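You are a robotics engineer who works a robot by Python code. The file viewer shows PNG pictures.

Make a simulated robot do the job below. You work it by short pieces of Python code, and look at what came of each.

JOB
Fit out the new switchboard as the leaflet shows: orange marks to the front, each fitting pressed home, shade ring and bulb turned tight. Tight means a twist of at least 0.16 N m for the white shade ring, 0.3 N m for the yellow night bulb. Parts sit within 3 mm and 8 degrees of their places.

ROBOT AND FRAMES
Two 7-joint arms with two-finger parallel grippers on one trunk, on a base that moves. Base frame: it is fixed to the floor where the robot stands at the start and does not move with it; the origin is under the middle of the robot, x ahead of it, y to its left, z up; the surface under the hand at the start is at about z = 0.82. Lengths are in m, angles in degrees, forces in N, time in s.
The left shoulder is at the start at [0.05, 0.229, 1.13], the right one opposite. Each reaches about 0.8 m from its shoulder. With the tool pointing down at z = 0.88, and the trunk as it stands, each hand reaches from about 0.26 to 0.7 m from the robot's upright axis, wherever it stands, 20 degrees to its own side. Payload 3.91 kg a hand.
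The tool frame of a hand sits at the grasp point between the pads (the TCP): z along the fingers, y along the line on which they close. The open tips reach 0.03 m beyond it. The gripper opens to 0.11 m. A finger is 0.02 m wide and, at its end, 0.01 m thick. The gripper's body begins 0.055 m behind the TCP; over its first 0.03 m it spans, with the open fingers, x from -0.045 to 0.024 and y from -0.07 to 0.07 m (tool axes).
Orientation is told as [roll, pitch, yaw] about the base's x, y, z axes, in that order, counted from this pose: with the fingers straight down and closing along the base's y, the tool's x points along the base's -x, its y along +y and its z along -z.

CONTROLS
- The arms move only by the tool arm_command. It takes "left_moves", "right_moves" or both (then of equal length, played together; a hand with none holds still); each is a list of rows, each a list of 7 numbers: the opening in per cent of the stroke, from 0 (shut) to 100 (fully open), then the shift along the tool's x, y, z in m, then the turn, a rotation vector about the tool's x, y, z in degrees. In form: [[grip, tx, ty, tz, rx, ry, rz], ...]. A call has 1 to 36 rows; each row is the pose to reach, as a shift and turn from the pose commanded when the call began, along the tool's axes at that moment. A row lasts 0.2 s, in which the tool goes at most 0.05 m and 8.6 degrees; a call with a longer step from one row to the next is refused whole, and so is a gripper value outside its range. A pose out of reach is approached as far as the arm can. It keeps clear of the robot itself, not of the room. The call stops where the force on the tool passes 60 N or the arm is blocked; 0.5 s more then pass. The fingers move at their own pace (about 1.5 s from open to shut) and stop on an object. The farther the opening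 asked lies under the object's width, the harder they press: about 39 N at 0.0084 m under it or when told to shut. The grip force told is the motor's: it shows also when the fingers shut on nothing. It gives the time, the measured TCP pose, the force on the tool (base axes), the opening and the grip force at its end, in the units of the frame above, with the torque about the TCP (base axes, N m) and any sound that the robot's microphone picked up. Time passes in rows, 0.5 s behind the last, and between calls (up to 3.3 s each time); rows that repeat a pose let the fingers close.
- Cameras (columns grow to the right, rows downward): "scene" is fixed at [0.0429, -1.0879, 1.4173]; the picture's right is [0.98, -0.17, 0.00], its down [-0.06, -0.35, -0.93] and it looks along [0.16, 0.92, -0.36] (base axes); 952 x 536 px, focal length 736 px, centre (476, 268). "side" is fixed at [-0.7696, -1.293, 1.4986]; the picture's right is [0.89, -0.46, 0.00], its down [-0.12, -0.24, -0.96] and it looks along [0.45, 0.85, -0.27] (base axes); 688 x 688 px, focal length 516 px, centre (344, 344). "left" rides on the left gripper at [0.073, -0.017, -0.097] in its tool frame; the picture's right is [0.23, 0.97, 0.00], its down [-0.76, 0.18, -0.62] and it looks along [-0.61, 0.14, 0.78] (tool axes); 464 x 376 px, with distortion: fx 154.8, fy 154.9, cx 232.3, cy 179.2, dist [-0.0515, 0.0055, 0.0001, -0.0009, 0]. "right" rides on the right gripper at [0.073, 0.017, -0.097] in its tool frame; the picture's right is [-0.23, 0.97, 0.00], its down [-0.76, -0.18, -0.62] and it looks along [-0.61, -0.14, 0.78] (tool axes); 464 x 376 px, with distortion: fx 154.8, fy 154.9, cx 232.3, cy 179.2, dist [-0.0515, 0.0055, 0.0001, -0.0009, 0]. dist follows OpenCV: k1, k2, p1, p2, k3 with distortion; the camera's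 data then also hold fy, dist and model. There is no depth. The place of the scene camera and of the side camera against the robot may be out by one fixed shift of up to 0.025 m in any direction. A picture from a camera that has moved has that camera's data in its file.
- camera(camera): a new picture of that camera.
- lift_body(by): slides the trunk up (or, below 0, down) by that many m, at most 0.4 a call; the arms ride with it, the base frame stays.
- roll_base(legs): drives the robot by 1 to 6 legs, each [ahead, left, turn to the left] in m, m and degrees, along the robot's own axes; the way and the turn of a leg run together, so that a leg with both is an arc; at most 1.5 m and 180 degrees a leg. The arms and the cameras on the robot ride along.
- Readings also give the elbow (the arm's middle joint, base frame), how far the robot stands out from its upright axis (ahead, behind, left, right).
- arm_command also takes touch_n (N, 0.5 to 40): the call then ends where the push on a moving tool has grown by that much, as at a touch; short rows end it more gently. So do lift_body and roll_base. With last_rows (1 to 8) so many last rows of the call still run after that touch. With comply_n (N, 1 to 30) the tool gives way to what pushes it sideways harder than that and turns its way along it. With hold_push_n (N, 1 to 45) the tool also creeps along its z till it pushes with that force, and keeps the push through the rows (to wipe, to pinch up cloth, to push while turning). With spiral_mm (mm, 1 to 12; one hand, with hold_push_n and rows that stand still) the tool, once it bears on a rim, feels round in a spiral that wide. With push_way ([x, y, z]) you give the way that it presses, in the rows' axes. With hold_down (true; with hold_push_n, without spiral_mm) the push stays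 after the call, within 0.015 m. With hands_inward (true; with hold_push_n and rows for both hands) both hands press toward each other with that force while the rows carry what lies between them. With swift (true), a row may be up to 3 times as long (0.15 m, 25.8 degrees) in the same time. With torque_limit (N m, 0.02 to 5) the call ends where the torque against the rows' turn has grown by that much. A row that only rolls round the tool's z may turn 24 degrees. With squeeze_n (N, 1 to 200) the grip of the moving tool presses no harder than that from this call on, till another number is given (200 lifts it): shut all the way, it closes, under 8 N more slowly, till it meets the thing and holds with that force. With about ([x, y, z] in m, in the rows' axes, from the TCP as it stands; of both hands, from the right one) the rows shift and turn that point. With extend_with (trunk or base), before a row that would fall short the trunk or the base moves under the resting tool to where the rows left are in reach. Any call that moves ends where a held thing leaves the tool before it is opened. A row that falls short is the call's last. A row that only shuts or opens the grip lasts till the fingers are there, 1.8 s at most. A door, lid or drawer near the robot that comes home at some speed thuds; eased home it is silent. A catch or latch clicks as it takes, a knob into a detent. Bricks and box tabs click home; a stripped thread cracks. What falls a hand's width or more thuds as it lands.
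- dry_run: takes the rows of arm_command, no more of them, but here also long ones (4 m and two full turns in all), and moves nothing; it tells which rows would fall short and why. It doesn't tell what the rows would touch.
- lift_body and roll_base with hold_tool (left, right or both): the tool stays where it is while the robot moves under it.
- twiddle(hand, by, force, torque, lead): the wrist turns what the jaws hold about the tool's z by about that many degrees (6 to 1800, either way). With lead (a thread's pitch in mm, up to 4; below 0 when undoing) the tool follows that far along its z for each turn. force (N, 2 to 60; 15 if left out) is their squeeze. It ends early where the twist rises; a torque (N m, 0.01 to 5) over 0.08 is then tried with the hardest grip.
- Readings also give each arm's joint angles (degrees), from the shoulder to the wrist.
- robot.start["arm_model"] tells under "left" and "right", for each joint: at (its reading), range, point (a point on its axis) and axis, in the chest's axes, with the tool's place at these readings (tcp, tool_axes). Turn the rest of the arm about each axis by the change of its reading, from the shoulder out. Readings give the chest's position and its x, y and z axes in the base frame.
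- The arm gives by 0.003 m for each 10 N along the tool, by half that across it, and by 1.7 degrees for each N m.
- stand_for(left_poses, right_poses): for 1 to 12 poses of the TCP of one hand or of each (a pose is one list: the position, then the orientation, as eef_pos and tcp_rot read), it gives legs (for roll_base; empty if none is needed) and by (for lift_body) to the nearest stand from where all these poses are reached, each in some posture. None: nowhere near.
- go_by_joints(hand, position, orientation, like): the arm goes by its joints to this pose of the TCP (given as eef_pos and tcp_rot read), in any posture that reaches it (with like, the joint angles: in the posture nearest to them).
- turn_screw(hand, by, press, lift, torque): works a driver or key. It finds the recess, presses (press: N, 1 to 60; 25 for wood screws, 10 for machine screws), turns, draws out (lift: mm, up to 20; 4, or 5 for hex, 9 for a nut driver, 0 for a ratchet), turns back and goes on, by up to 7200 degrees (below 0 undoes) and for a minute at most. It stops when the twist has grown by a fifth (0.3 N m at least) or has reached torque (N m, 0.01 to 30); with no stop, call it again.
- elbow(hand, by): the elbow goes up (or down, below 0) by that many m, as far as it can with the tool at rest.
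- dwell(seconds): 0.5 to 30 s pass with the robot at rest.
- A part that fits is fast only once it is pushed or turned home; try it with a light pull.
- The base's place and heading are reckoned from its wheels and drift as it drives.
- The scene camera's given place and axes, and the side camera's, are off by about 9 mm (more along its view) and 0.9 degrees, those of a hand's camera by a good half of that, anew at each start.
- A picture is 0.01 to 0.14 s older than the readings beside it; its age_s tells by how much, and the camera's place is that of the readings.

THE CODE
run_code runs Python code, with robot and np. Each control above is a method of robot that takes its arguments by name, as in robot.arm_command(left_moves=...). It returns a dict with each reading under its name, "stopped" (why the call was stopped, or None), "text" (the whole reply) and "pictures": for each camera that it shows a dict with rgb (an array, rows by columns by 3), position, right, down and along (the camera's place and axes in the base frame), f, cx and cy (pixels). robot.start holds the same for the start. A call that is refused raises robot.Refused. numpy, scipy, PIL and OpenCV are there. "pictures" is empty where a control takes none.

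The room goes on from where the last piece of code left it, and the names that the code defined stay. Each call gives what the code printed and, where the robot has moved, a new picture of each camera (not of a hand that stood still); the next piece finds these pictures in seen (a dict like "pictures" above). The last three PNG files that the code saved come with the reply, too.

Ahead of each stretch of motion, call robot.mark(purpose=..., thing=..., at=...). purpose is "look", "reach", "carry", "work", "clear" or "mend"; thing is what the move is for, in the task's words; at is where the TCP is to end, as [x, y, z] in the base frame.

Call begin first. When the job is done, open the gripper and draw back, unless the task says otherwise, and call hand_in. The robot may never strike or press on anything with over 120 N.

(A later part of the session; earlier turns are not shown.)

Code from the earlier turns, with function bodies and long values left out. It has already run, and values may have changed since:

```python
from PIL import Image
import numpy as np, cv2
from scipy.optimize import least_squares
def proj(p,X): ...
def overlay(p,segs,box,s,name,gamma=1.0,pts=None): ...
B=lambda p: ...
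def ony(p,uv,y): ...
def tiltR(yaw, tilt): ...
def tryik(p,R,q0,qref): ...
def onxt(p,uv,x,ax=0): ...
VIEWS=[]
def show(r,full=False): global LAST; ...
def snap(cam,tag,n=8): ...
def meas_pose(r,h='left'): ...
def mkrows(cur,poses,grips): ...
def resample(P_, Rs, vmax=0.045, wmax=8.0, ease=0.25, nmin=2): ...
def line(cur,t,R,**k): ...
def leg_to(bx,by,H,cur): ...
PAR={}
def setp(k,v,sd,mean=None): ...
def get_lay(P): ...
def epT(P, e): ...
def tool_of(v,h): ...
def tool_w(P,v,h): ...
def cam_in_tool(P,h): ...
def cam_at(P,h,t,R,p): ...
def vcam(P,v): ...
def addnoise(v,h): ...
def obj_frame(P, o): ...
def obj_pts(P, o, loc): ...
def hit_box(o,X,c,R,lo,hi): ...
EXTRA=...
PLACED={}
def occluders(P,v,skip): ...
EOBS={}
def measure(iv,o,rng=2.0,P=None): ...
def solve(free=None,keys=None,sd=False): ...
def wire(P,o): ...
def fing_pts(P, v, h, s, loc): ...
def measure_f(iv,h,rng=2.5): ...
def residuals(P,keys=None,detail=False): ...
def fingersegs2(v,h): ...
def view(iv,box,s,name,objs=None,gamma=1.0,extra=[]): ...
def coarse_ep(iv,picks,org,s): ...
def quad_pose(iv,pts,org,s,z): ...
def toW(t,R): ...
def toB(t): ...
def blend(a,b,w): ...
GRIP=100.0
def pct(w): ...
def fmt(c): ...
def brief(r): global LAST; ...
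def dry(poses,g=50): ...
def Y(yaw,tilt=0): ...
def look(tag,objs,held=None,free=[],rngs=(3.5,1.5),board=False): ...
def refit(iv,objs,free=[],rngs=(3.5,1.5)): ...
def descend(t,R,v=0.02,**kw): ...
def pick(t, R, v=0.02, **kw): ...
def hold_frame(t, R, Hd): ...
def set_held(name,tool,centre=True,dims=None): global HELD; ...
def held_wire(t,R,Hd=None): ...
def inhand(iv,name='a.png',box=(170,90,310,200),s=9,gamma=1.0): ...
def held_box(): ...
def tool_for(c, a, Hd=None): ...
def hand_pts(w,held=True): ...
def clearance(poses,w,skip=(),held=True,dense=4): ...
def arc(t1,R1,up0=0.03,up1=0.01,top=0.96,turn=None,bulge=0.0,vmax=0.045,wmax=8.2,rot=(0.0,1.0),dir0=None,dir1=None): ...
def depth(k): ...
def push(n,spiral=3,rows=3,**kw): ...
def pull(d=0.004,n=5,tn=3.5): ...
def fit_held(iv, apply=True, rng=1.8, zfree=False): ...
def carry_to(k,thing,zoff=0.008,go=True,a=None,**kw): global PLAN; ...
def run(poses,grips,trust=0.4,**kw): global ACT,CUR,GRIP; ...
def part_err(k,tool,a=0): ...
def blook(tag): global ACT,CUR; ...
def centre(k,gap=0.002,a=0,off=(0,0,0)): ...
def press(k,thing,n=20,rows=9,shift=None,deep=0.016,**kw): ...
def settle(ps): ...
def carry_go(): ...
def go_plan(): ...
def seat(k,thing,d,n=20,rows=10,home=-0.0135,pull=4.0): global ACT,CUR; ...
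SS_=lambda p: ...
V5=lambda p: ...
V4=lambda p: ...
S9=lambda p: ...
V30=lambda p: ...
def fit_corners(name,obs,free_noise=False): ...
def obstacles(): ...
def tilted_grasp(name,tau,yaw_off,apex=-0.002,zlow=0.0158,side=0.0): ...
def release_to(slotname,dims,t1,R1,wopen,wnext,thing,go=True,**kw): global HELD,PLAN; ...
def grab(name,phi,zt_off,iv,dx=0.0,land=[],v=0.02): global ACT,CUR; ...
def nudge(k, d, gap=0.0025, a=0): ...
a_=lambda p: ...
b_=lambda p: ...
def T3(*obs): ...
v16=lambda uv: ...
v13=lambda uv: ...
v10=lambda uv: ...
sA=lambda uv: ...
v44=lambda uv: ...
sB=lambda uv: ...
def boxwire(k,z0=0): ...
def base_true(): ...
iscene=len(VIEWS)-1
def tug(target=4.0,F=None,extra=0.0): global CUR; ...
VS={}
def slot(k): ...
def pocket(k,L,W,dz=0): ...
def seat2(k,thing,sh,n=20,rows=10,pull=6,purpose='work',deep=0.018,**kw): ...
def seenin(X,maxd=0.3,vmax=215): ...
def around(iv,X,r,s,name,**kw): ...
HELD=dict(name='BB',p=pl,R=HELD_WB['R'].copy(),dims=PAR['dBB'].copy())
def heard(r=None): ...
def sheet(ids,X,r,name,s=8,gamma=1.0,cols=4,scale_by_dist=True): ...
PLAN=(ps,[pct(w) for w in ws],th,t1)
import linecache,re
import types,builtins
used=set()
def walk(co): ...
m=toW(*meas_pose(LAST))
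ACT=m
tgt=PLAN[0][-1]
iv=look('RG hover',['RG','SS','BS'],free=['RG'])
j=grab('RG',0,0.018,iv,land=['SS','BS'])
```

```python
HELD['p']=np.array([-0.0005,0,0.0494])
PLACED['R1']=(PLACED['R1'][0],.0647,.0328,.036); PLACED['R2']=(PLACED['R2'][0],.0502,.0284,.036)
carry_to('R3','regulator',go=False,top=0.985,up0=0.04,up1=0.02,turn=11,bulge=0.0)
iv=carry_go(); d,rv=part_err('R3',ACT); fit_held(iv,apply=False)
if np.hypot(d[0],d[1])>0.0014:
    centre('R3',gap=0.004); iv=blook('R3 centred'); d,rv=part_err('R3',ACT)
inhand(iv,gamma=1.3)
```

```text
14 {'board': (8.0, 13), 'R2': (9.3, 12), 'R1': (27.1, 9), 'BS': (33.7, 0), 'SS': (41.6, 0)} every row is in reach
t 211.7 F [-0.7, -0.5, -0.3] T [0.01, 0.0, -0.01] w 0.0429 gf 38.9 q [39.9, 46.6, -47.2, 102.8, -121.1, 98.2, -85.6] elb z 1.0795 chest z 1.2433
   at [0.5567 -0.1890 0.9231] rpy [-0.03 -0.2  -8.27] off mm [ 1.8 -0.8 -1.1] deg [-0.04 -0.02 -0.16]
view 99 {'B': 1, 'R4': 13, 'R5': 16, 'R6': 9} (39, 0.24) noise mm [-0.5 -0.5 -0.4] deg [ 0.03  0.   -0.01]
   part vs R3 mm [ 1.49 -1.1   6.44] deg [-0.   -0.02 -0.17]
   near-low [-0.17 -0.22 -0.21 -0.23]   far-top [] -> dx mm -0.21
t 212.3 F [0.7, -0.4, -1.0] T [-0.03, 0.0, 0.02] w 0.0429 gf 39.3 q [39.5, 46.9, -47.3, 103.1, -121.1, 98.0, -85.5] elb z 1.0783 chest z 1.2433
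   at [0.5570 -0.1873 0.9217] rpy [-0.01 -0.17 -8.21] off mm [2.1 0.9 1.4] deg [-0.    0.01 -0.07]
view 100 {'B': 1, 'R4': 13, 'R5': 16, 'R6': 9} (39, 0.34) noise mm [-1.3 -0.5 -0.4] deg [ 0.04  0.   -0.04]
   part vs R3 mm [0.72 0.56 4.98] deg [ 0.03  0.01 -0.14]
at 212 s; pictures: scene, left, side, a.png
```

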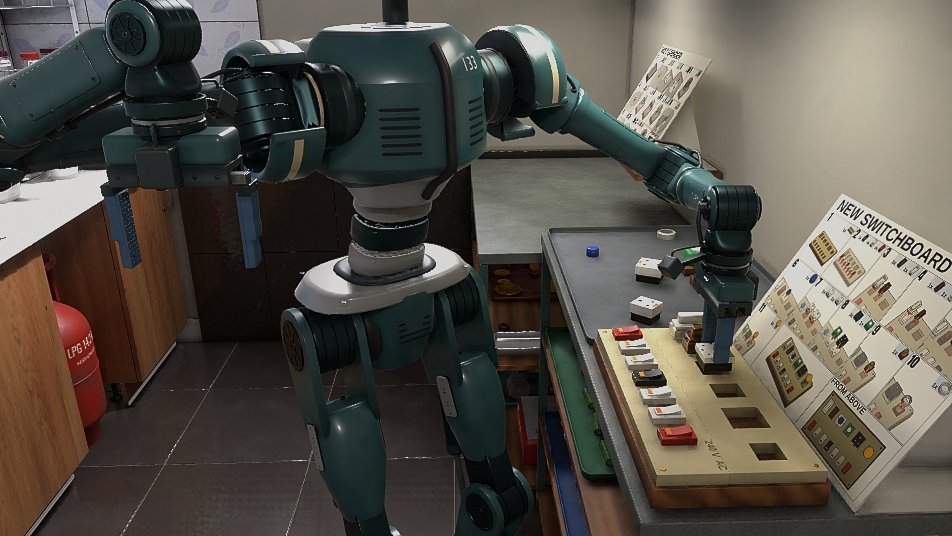

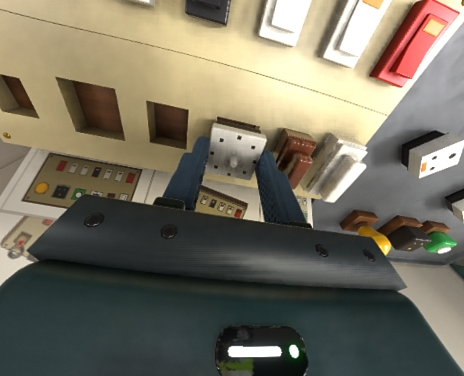

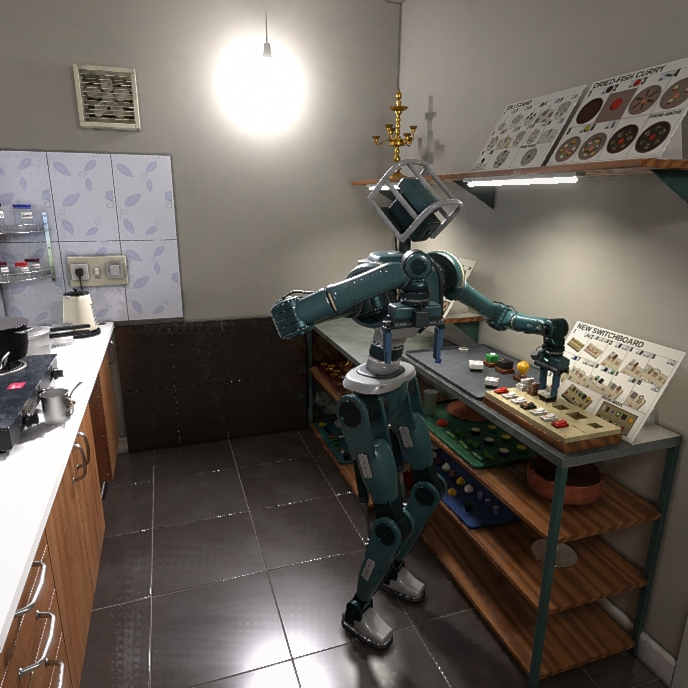

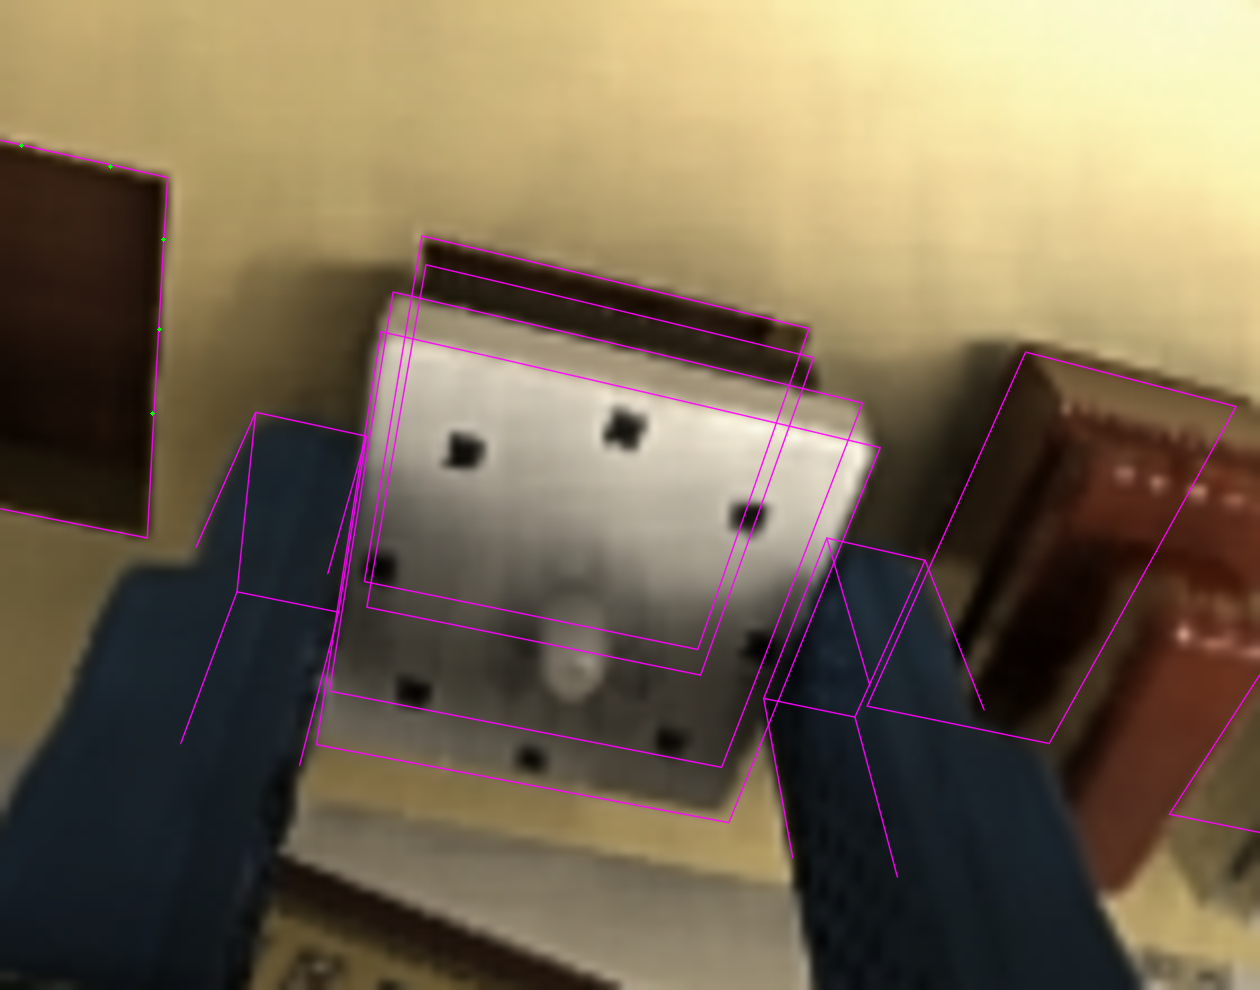

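```python
r,iv,d,f=seat2('R3','regulator',(-d[0]-0.0001,-d[1]+0.0004),rows=11,pull=6); print(heard())
inhand(iv,gamma=1.0)
```

```text
t 214.7 F [-2.4, 6.5, 18.8] T [0.23, 0.07, 0.0] w 0.0429 gf 38.5 q [38.3, 46.2, -48.5, 101.0, -122.6, 95.3, -86.4] elb z 1.0739 chest z 1.2435 left_mean force: [-2.03, 3.53, 12.92] heard: snap
   at [0.5559 -0.1884 0.9024] rpy [ 0.   -0.15 -8.2 ] off mm [  1.   -0.6 -18.8] deg [ 0.01  0.02 -0.05]
view 101 {'B': 1, 'R4': 12, 'R5': 16, 'R6': 5} (34, 0.22) noise mm [-1.1  0.3 -0.2] deg [ 0.01  0.   -0.02]
   part vs R3 mm [ -0.14   0.1  -14.06] deg [ 0.02  0.02 -0.11]
t 215.4 F [-0.4, 1.1, -4.2] T [-0.01, -0.04, -0.03] w 0.0429 gf 38.8 q [38.4, 46.4, -48.6, 101.6, -122.6, 95.4, -85.9] elb z 1.0739 chest z 1.2438
   at [0.5559 -0.1884 0.9024] rpy [ 0.01 -0.15 -8.19] off mm [ 1.1 -0.3 -2.3] deg [ 0.02  0.02 -0.04]
   pull -4.2 N, rose 0.0 mm
[]
at 215 s; pictures: scene, left, side, a.png
```

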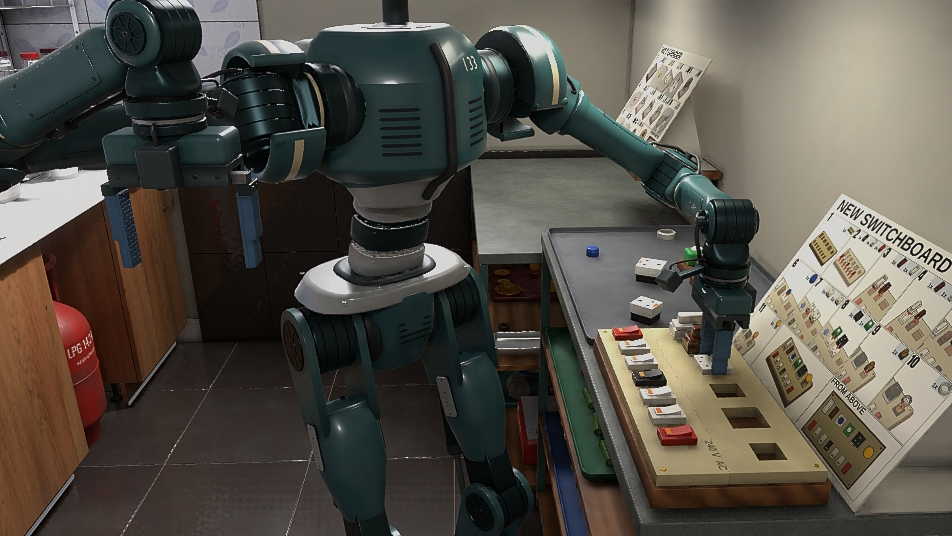

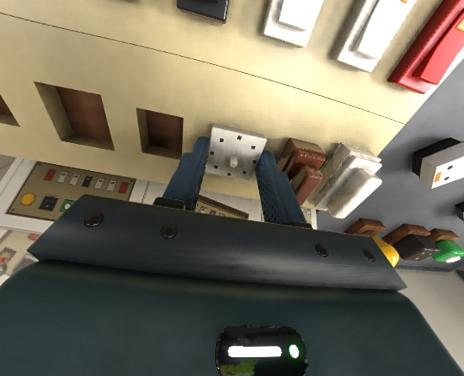

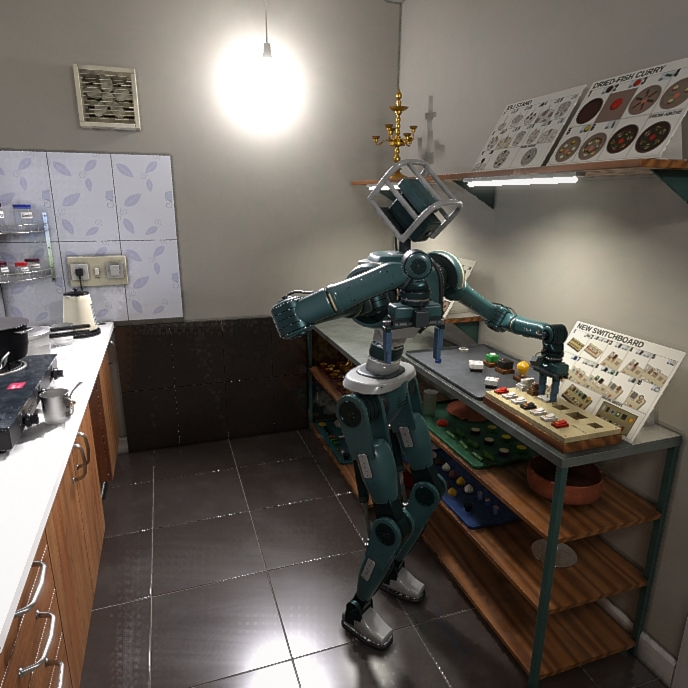

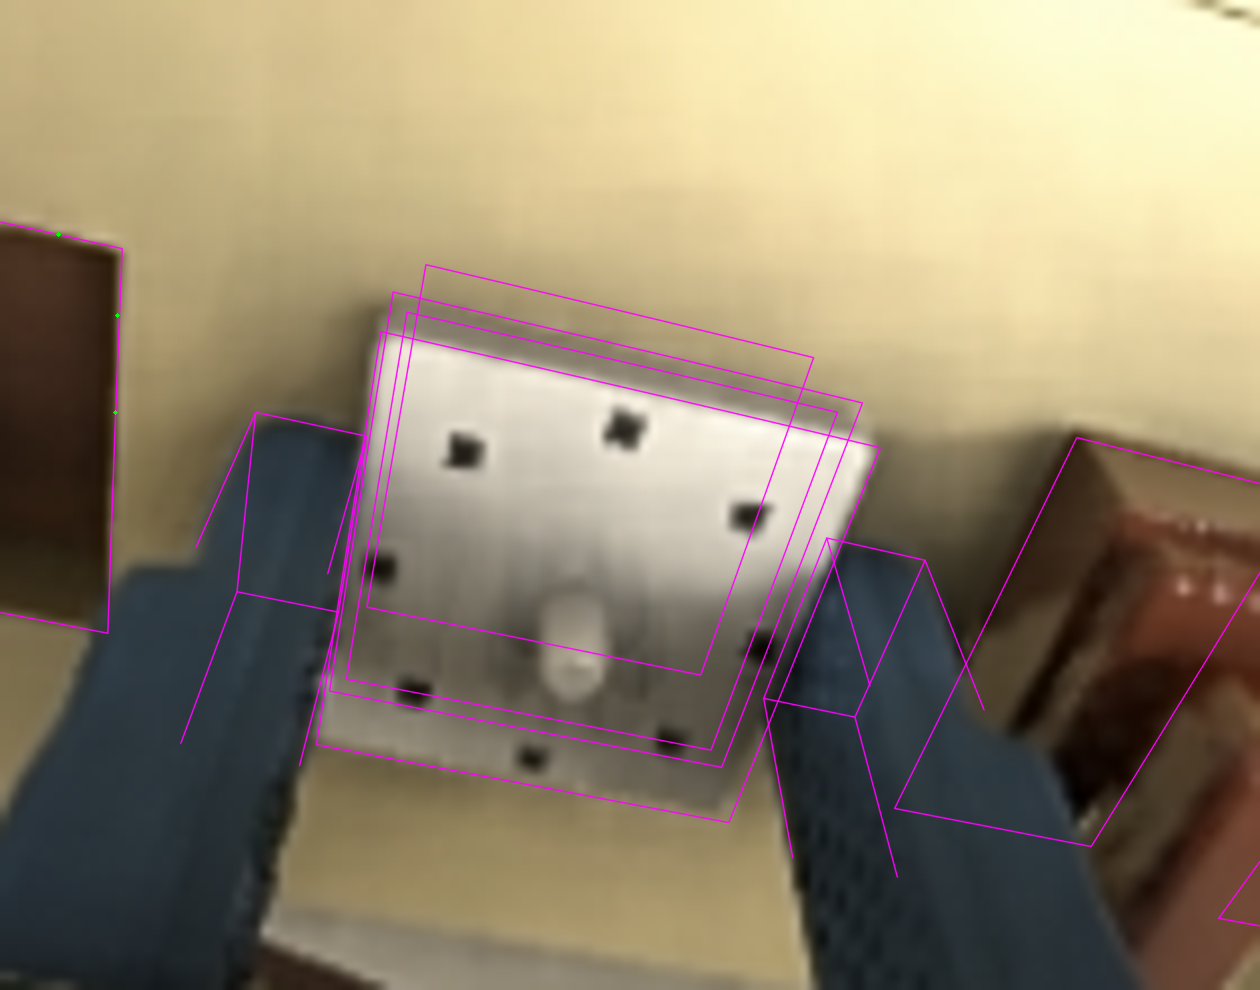

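```python
from scipy.spatial import ConvexHull
from scipy.ndimage import map_coordinates,gaussian_filter
ANG=np.linspace(0,2*np.pi,73)
def circ(c,r,z,Rm=np.eye(3)): return np.asarray(c,float)+np.c_[r*np.cos(ANG),r*np.sin(ANG),np.full(73,z)]@Rm.T
def hull_of(q,X):
    uv=proj(q,X); h=ConvexHull(uv); return uv[h.vertices],h.equations
def hull_edges(q,img,X,rng=2.5,step=2.0,mn=6,keep=None,feat=None):
    V,E=hull_of(q,X); V=np.r_[V,V[:1]]; ln=np.r_[0,np.cumsum(np.linalg.norm(np.diff(V,axis=0),axis=1))]; s=np.arange(0,ln[-1],step)
    P_=np.c_[np.interp(s,ln,V[:,0]),np.interp(s,ln,V[:,1])]; N_=E[np.argmax(P_@E[:,:2].T+E[:,2],1),:2]
    F=img.astype(float) if feat is None else feat(img.astype(float)); F=F[...,None] if F.ndim==2 else F
    ts=np.arange(-rng-1,rng+1.01,0.25); out=[]
    for p_,n_ in zip(P_,N_):
        if keep is not None and not keep(p_): continue
        if not(3<p_[0]<F.shape[1]-4 and 3<p_[1]<F.shape[0]-4): continue
        S_=p_+ts[:,None]*n_; prof=np.stack([map_coordinates(F[...,k],[S_[:,1],S_[:,0]],order=1) for k in range(F.shape[2])],1)
        g=np.linalg.norm(prof[4:]-prof[:-4],axis=1); tt=ts[2:-2]; k=np.argmax(g)
        if g[k]<mn or k<2 or k>len(g)-3: continue
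        lo,hi=max(k-4,0),min(k+5,len(g)); w=np.maximum(g[lo:hi]-0.5*g[k],0); out.append(p_+n_*(w@tt[lo:hi])/w.sum())
    return np.array(out).reshape(-1,2)
def hull_fit(cams,shape,x0,sd,rngs=(3,2,1.5),feat=None,mn=6,keep={}):
    x=np.array(x0,float); x0=x.copy(); sd=np.array(sd,float)
    for rg in rngs:
        ob=[hull_edges(q,img,shape(x),rg,feat=feat,mn=mn,keep=keep.get(i)) for i,(q,img) in enumerate(cams)]
        def res(z):
            X=shape(x0+z*sd); o=[z]
            for (q,img),U in zip(cams,ob):
                if len(U): V,E=hull_of(q,X); o.append((U@E[:,:2].T+E[:,2]).max(1)/0.3)
            return np.concatenate(o)
        s=least_squares(res,(x-x0)/sd,loss='soft_l1',diff_step=None,x_scale=1.0,jac='3-point'); x=x0+s.x*sd
    print('fit',np.round(x,5).tolist(),'n',[len(u) for u in ob],'med',round(float(np.median(np.abs(s.fun[len(x):]))*0.3),2)); return x,ob
def vc(i): return (vcam(PAR,VIEWS[i]),VIEWS[i]['p']['rgb'])
ZT0=PAR['zt'][0]
def knob(x): c=[x[0],x[1],ZT0]; return np.r_[circ(c,x[2],0),circ(c,x[2],x[3]*0.62),circ(c,x[4],x[3])]
blue=lambda I:np.stack([I[...,2]-I[...,0],0.35*I.mean(2)],-1)
ids=[44,45,60,16,10]
x,ob=hull_fit([vc(i) for i in ids],knob,[0.569,0.4105,0.012,0.016,0.011],[.003,.003,.002,.004,.002],feat=blue)
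KNx=x
ims=[]
for i in ids[:4]:
    uv=proj(vc(i)[0],np.r_[x[:2],0.833]); b=(int(uv[0]-20),int(uv[1]-20),int(uv[0]+20),int(uv[1]+20))
    overlay(vc(i)[0],list(knob(x).reshape(3,73,3)),b,8,'x.png',1.0,list(ob[ids.index(i)])); ims.append(np.asarray(Image.open('x.png').convert('RGB')))
Image.fromarray(np.hstack(ims)).save('a.png')
c,a=slot('R3'); view(101,(210,135,260,185),18,'b.png',objs=[],extra=[circ(c,0.003,z) for z in (0.0098,0.0148,0.0198)])
snap('scene','RG in'); view(iscene,(630,272,672,305),24,'c.png',objs=[],extra=[circ([*PAR['RG'][:2],ZT0],0.003,z) for z in (0.024,0.029,0.034)])
```

```text
fit [0.56925, 0.40883, 0.01386, 0.01789, 0.01179] n [49, 59, 32, 33, 26] med 0.32
at 215 s; pictures: a.png, b.png, c.png
```

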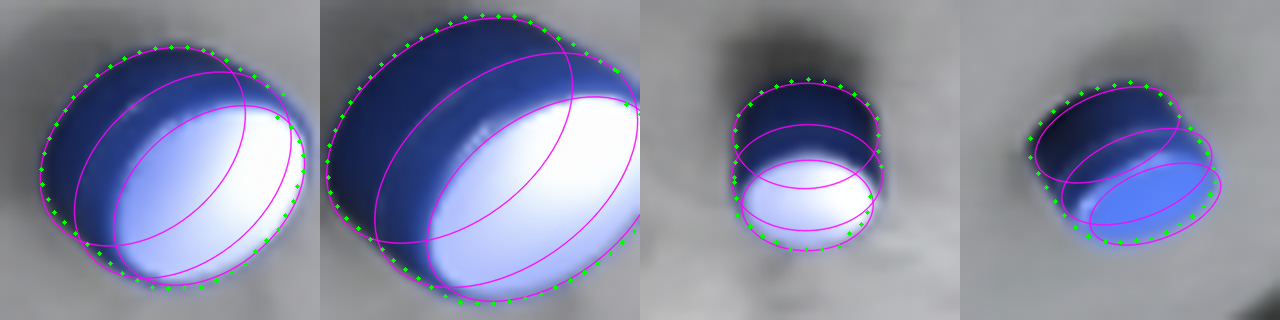

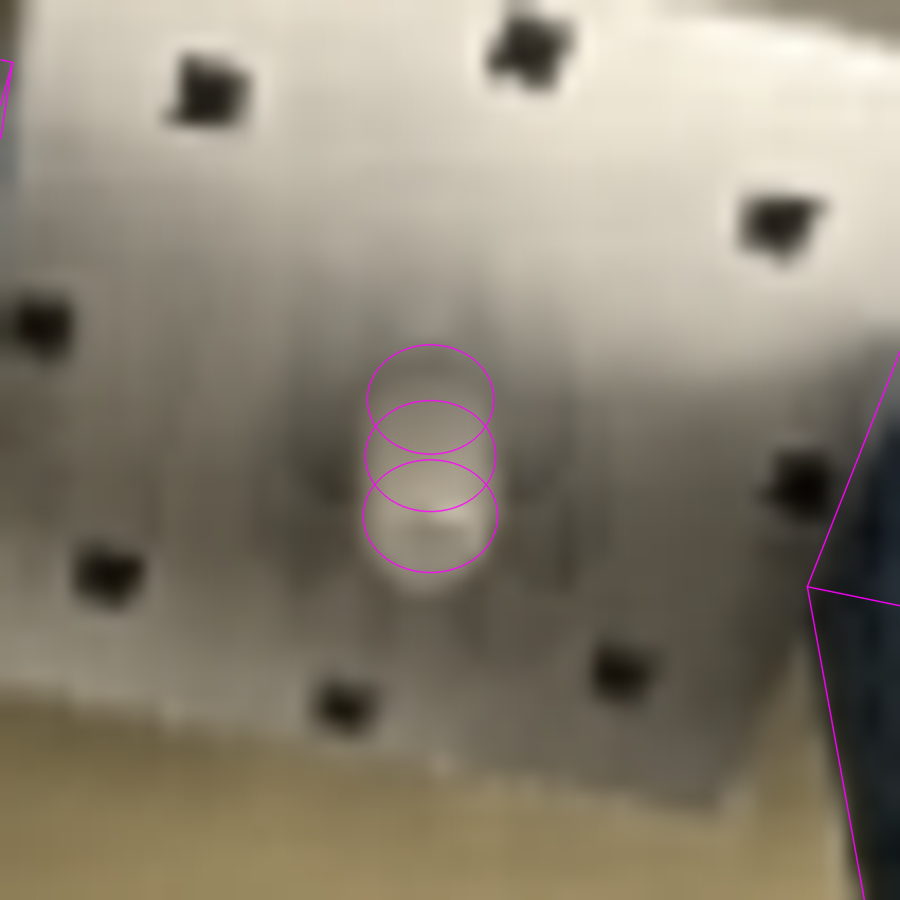

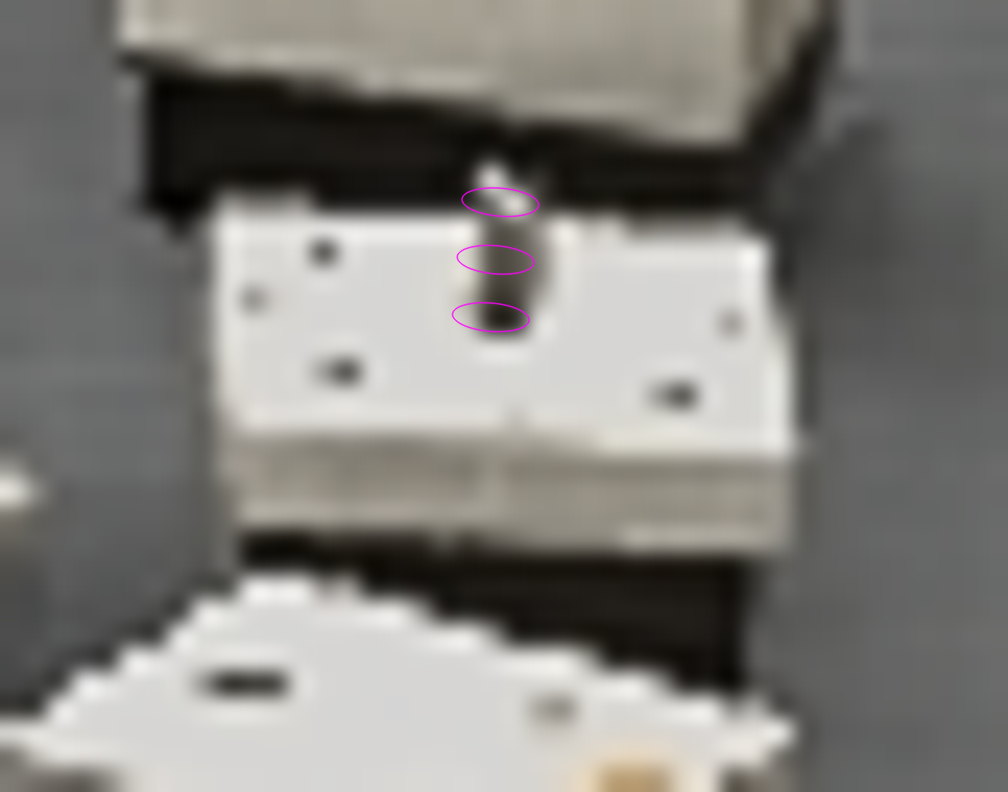

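```python
PAR['KN']=np.array([KNx[0],KNx[1],30.]); EXTRA['KN']=(.028,.028,.018)
c,a=slot('R3'); q=cam_at(PAR,'left',c+[0,0,0.062],Y(30),VIEWS[101]['p'])
for k in('R4','R5','R6'): print(k,np.round(proj(q,obj_pts(PAR,k,np.array([[1,1,1],[1,-1,1],[-1,-1,1],[-1,1,1.]])))).tolist())
t1=np.array([KNx[0],KNx[1],ZT0+0.0045+0.03+0.03])
release_to('R3',(.044,.044,.022),t1,Y(30),0.0515,0.046,'blue knob',go=False,top=0.975,up0=0.038,turn=38,bulge=0.03)
print(dry(PLAN[0]+[(t1-[0,0,0.03],Y(30))]))
```

```text
R4 [[187.0, 115.0], [155.0, 82.0], [187.0, 43.0], [219.0, 85.0]]
R5 [[126.0, 58.0], [61.0, -8.0], [88.0, -100.0], [163.0, 2.0]]
R6 [[-16.0, -105.0], [-415.0, -546.0], [-1366.0, -2223.0], [-48.0, -272.0]]
19 {'R2': (1.5, 0), 'R3': (3.7, 0), 'board': (10.1, 0), 'KN': (18.8, 18), 'R1': (31.3, 3)} every row is in reach
every row is in reach
at 215 s; pictures: scene, side
```

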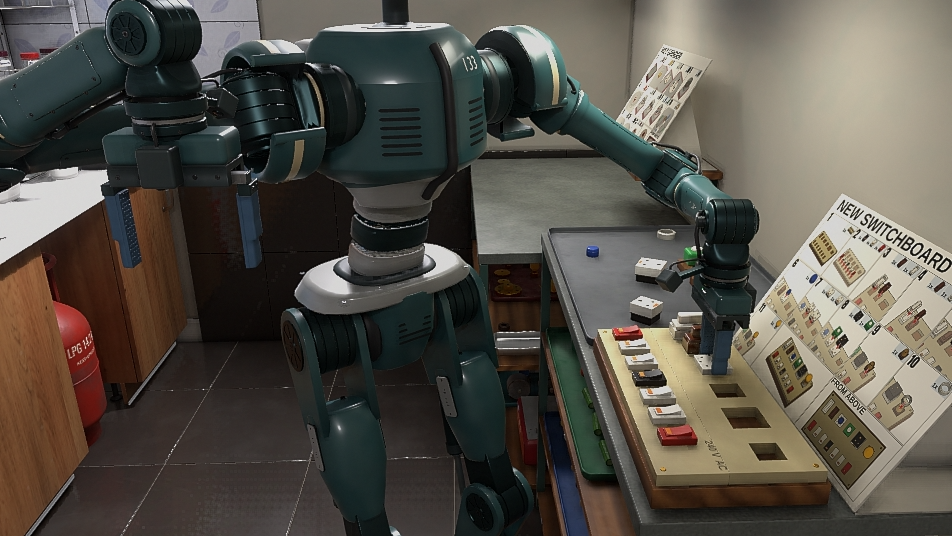

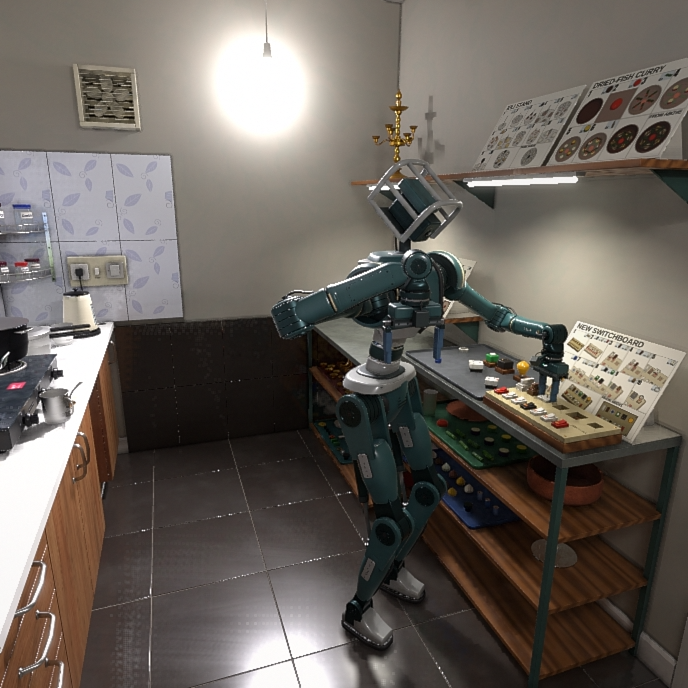

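```python
go_plan(); print(heard())
iv=look('KN hover',['BS'])
x,ob=hull_fit([vc(iv)],lambda x:knob(np.r_[x,KNx[2:]]),KNx[:2],[.003,.003],feat=blue)
view(iv,(190,100,290,190),10,'a.png',objs=[],extra=list(knob(np.r_[x,KNx[2:]]).reshape(3,73,3)))
```

```text
t 220.2 F [0.3, 0.3, -0.7] T [-0.01, -0.01, -0.03] w 0.0461 gf 0.0 q [53.8, 135.9, -132.0, 108.1, -66.3, 20.6, -144.4] elb z 1.3575 chest z 1.2441
   at [0.5701 0.4099 0.8894] rpy [-1.300e-01 -1.000e-02  2.983e+01] off mm [ 0.9  1.  -0.2] deg [-0.11 -0.07 -0.17]
[]
view 103 {'BS': 9} (9, 0.09) noise mm [-0.  -0.5  0.3] deg [-0.01 -0.   -0.01]
fit [0.56873, 0.40949] n [48] med 0.26
at 220 s; pictures: scene, left, side, a.png
```

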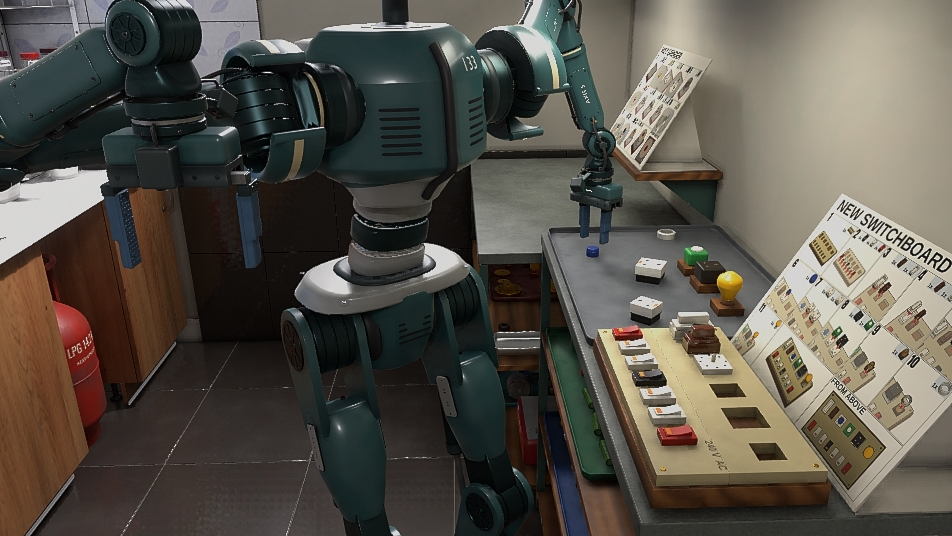

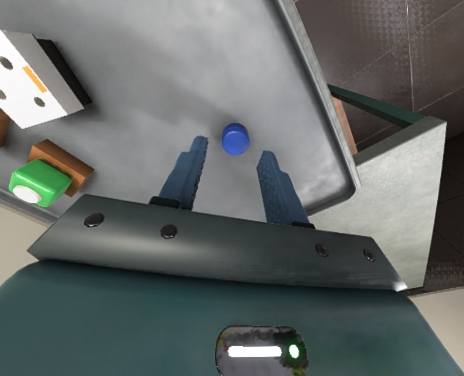

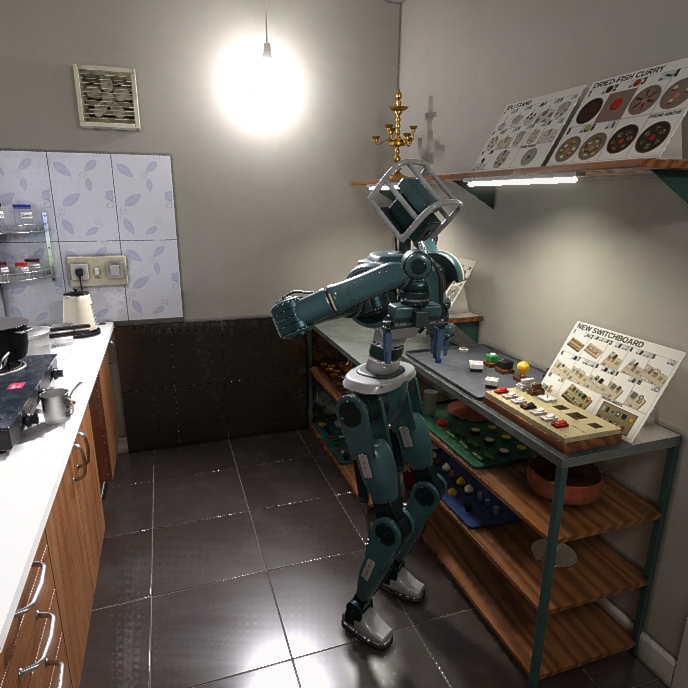

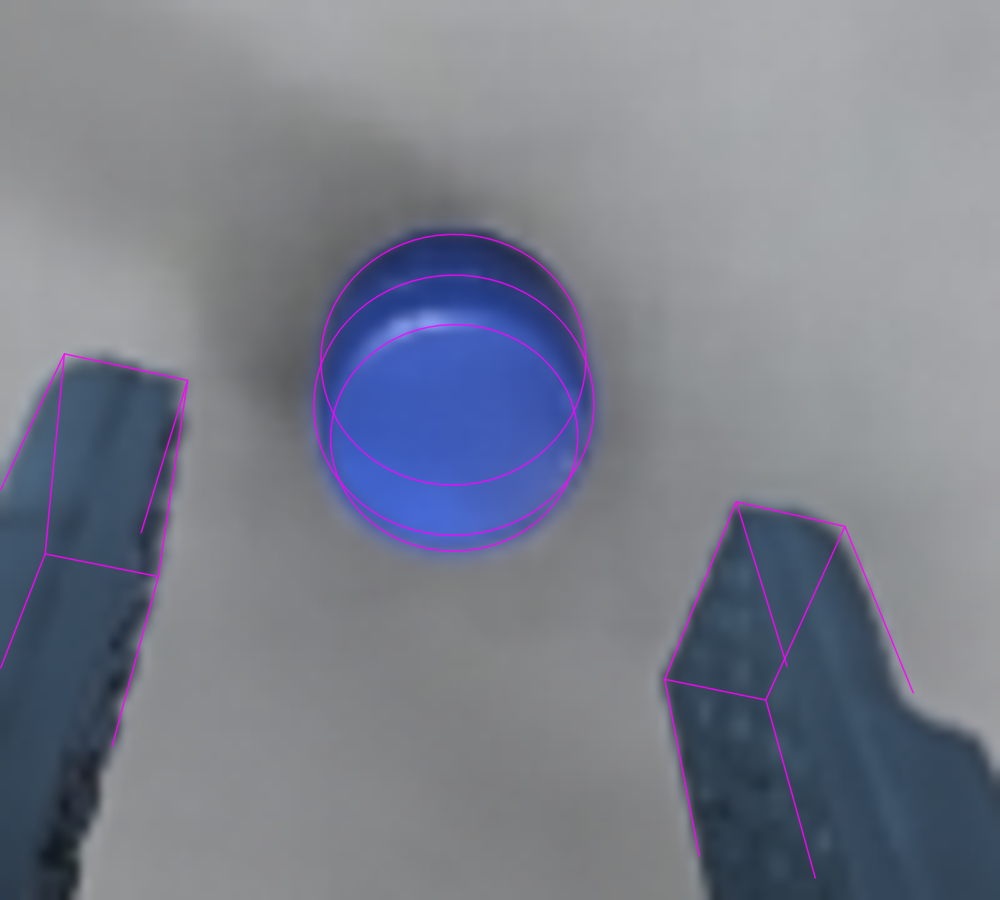

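```python
DIMS={'KN':np.array([.028,.028,0,.018])}
_set_held0=set_held
def set_held(name,tool,centre=True,dims=None): return _set_held0(name,tool,centre,DIMS.get(name) if dims is None else dims)
PAR['KN']=np.array([x[0],x[1],30.])
j=grab('KN',0,0.0042,iv,land=['BS'])
def toolcam(j): return (cam_at(PAR,'left',np.zeros(3),np.eye(3),VIEWS[j]['p']),VIEWS[j]['p']['rgb'])
def knob_t(x,z): c=np.array([x[0],x[1],z]); return np.r_[circ(c,KNx[2],0),circ(c,KNx[2],-KNx[3]*0.62),circ(c,KNx[4],-KNx[3])]
q,img=toolcam(j); uv0=proj(q,HELD['p']-[0,0,0.009])
ktool=lambda p_: abs((p_-uv0)@np.array([0.97,0.23]))<12
x2,ob=hull_fit([(q,img)],lambda x:knob_t(x,HELD['p'][2]),HELD['p'][:2],[.002,.0005],feat=blue,keep={0:ktool})
overlay(q,list(knob_t(x2,HELD['p'][2]).reshape(3,73,3)),(190,110,290,200),10,'a.png',1.0,list(ob[0]))
```

```text
t 222.1 F [0.2, -0.1, 0.4] T [0.0, -0.02, 0.02] w 0.0267 gf 38.7 q [57.2, 130.9, -137.7, 105.1, -67.2, 16.3, -142.5] elb z 1.3332 chest z 1.2441 left_mean force: [-0.2, -0.1, -0.31]
   at [0.5686 0.4085 0.8595] rpy [-0.19 -0.03 29.9 ] off mm [-0.1 -1.   0.2] deg [-0.15 -0.12 -0.1 ]
view 104 {'BS': 5} (5, 0.05) noise mm [-0.  0. -0.] deg [ 0.  0. -0.]
held KN [-0.5  0.  34.4]
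fit [-0.00035, -0.00052] n [26] med 0.16
at 222 s; pictures: scene, left, side, a.png
```

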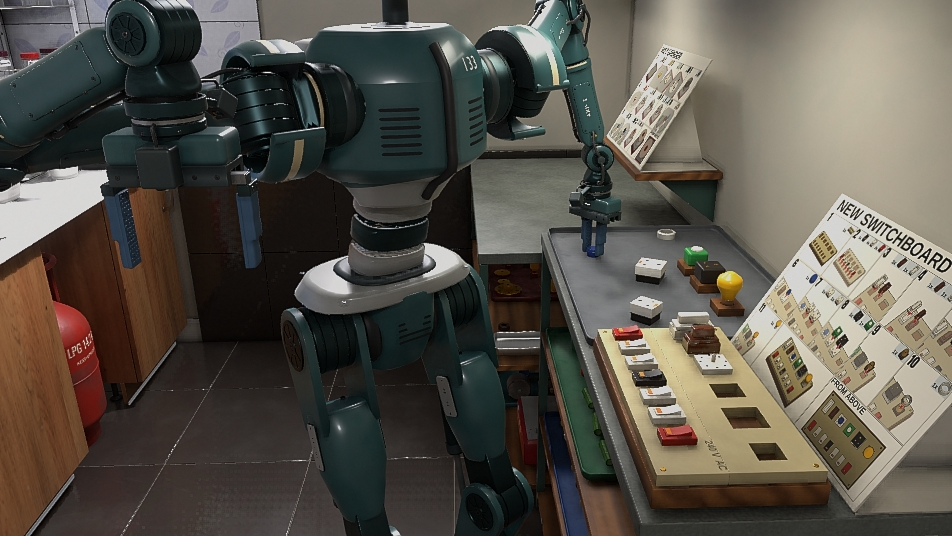

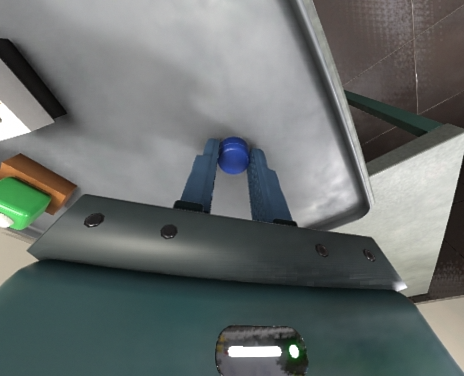

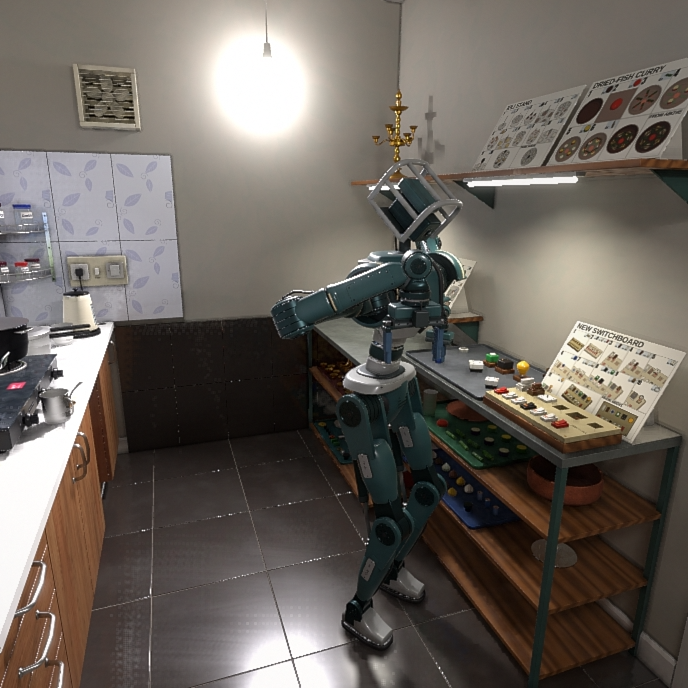

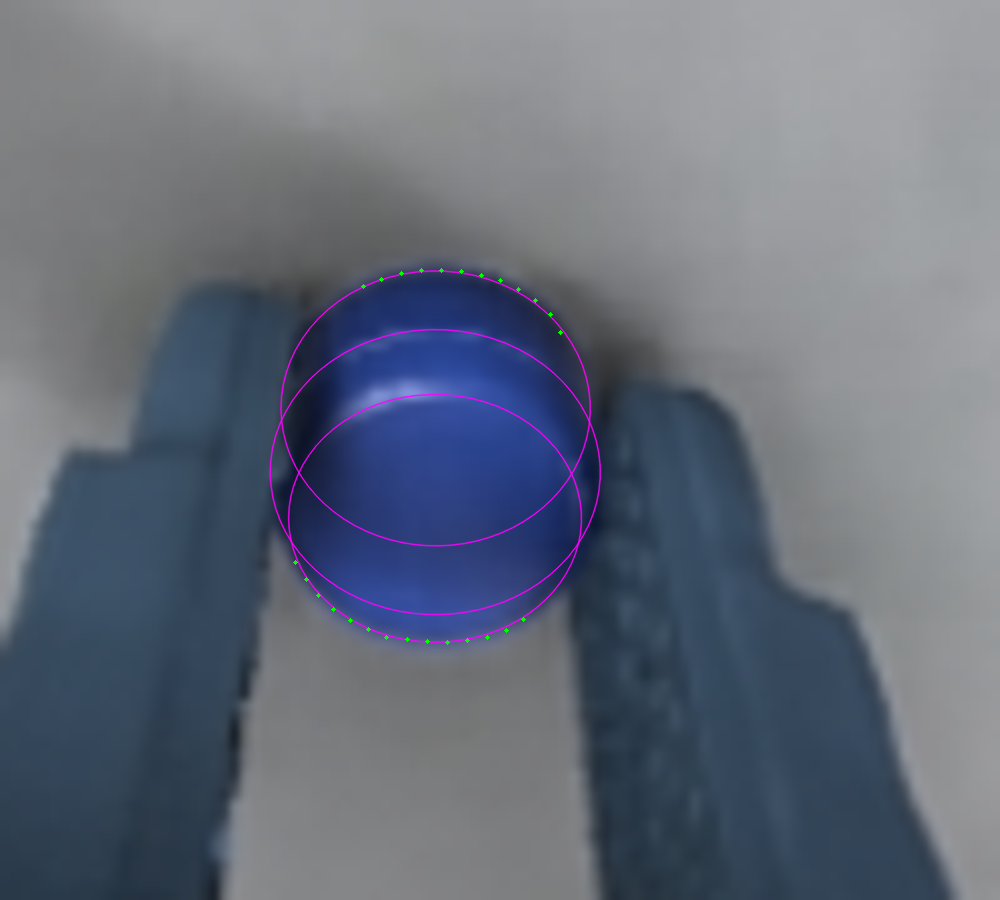

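```python
HELD['p']=np.array([-0.00035,-0.0002,HELD['p'][2]])
VS['stem']=('R3',(-0.0001,0.0001,0.022),38.1)
carry_to('stem','blue knob',go=False,top=0.975,up0=0.03,up1=0.015,bulge=0.03)
iv=carry_go(); d,rv=part_err('stem',ACT)
if np.hypot(d[0],d[1])>0.0012:
    centre('stem',gap=0.0035); iv=blook('stem centred'); d,rv=part_err('stem',ACT)
def kn_w(): return list((ACT[0]+knob_t(HELD['p'][:2],HELD['p'][2])@ACT[1].T).reshape(3,73,3))
view(iv,(170,90,310,200),9,'a.png',objs=['R4'],extra=kn_w()+pocket('R3',.044,.044,0.0098))
```

```text
19 {'R3': (8.0, 18), 'R2': (16.4, 18), 'board': (30.0, 18), 'R1': (30.9, 15), 'F3': (60.9, 18)} every row is in reach
t 226.8 F [-0.6, 0.2, -0.4] T [0.02, -0.01, -0.01] w 0.0267 gf 39.3 q [-66.6, 140.8, 32.1, 103.9, -78.4, 45.8, -37.9] elb z 1.3248 chest z 1.2431
   at [0.5569 -0.1855 0.9295] rpy [ 0.1  -0.08 30.31] off mm [ 1.8  2.7 -1.7] deg [0.12 0.01 0.32]
view 105 {'B': 1, 'R4': 16, 'R5': 7} (24, 0.19) noise mm [-1.8 -0.2  0.2] deg [-0.02  0.02 -0.02]
   part vs stem mm [1.29 2.28 6.46] deg [ 0.1  -0.02  0.3 ]
t 227.5 F [-0.4, 0.6, 0.3] T [0.0, -0.01, -0.01] w 0.0267 gf 39.1 q [-66.8, 142.3, 31.3, 102.8, -77.0, 44.7, -38.5] elb z 1.3304 chest z 1.2431
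   at [0.5559 -0.1899 0.9263] rpy [ 1.000e-02 -1.500e-01  3.033e+01] off mm [ 0.8 -1.7 -0.5] deg [ 0.05 -0.1   0.29]
view 106 {'B': 1, 'R4': 16, 'R5': 8} (25, 0.31) noise mm [-0.7 -0.1  0.6] deg [ 0.    0.01 -0.03]
   part vs stem mm [-0.7  -1.68  3.62] deg [ 0.02 -0.11  0.31]
at 228 s; pictures: scene, left, side, a.png
```

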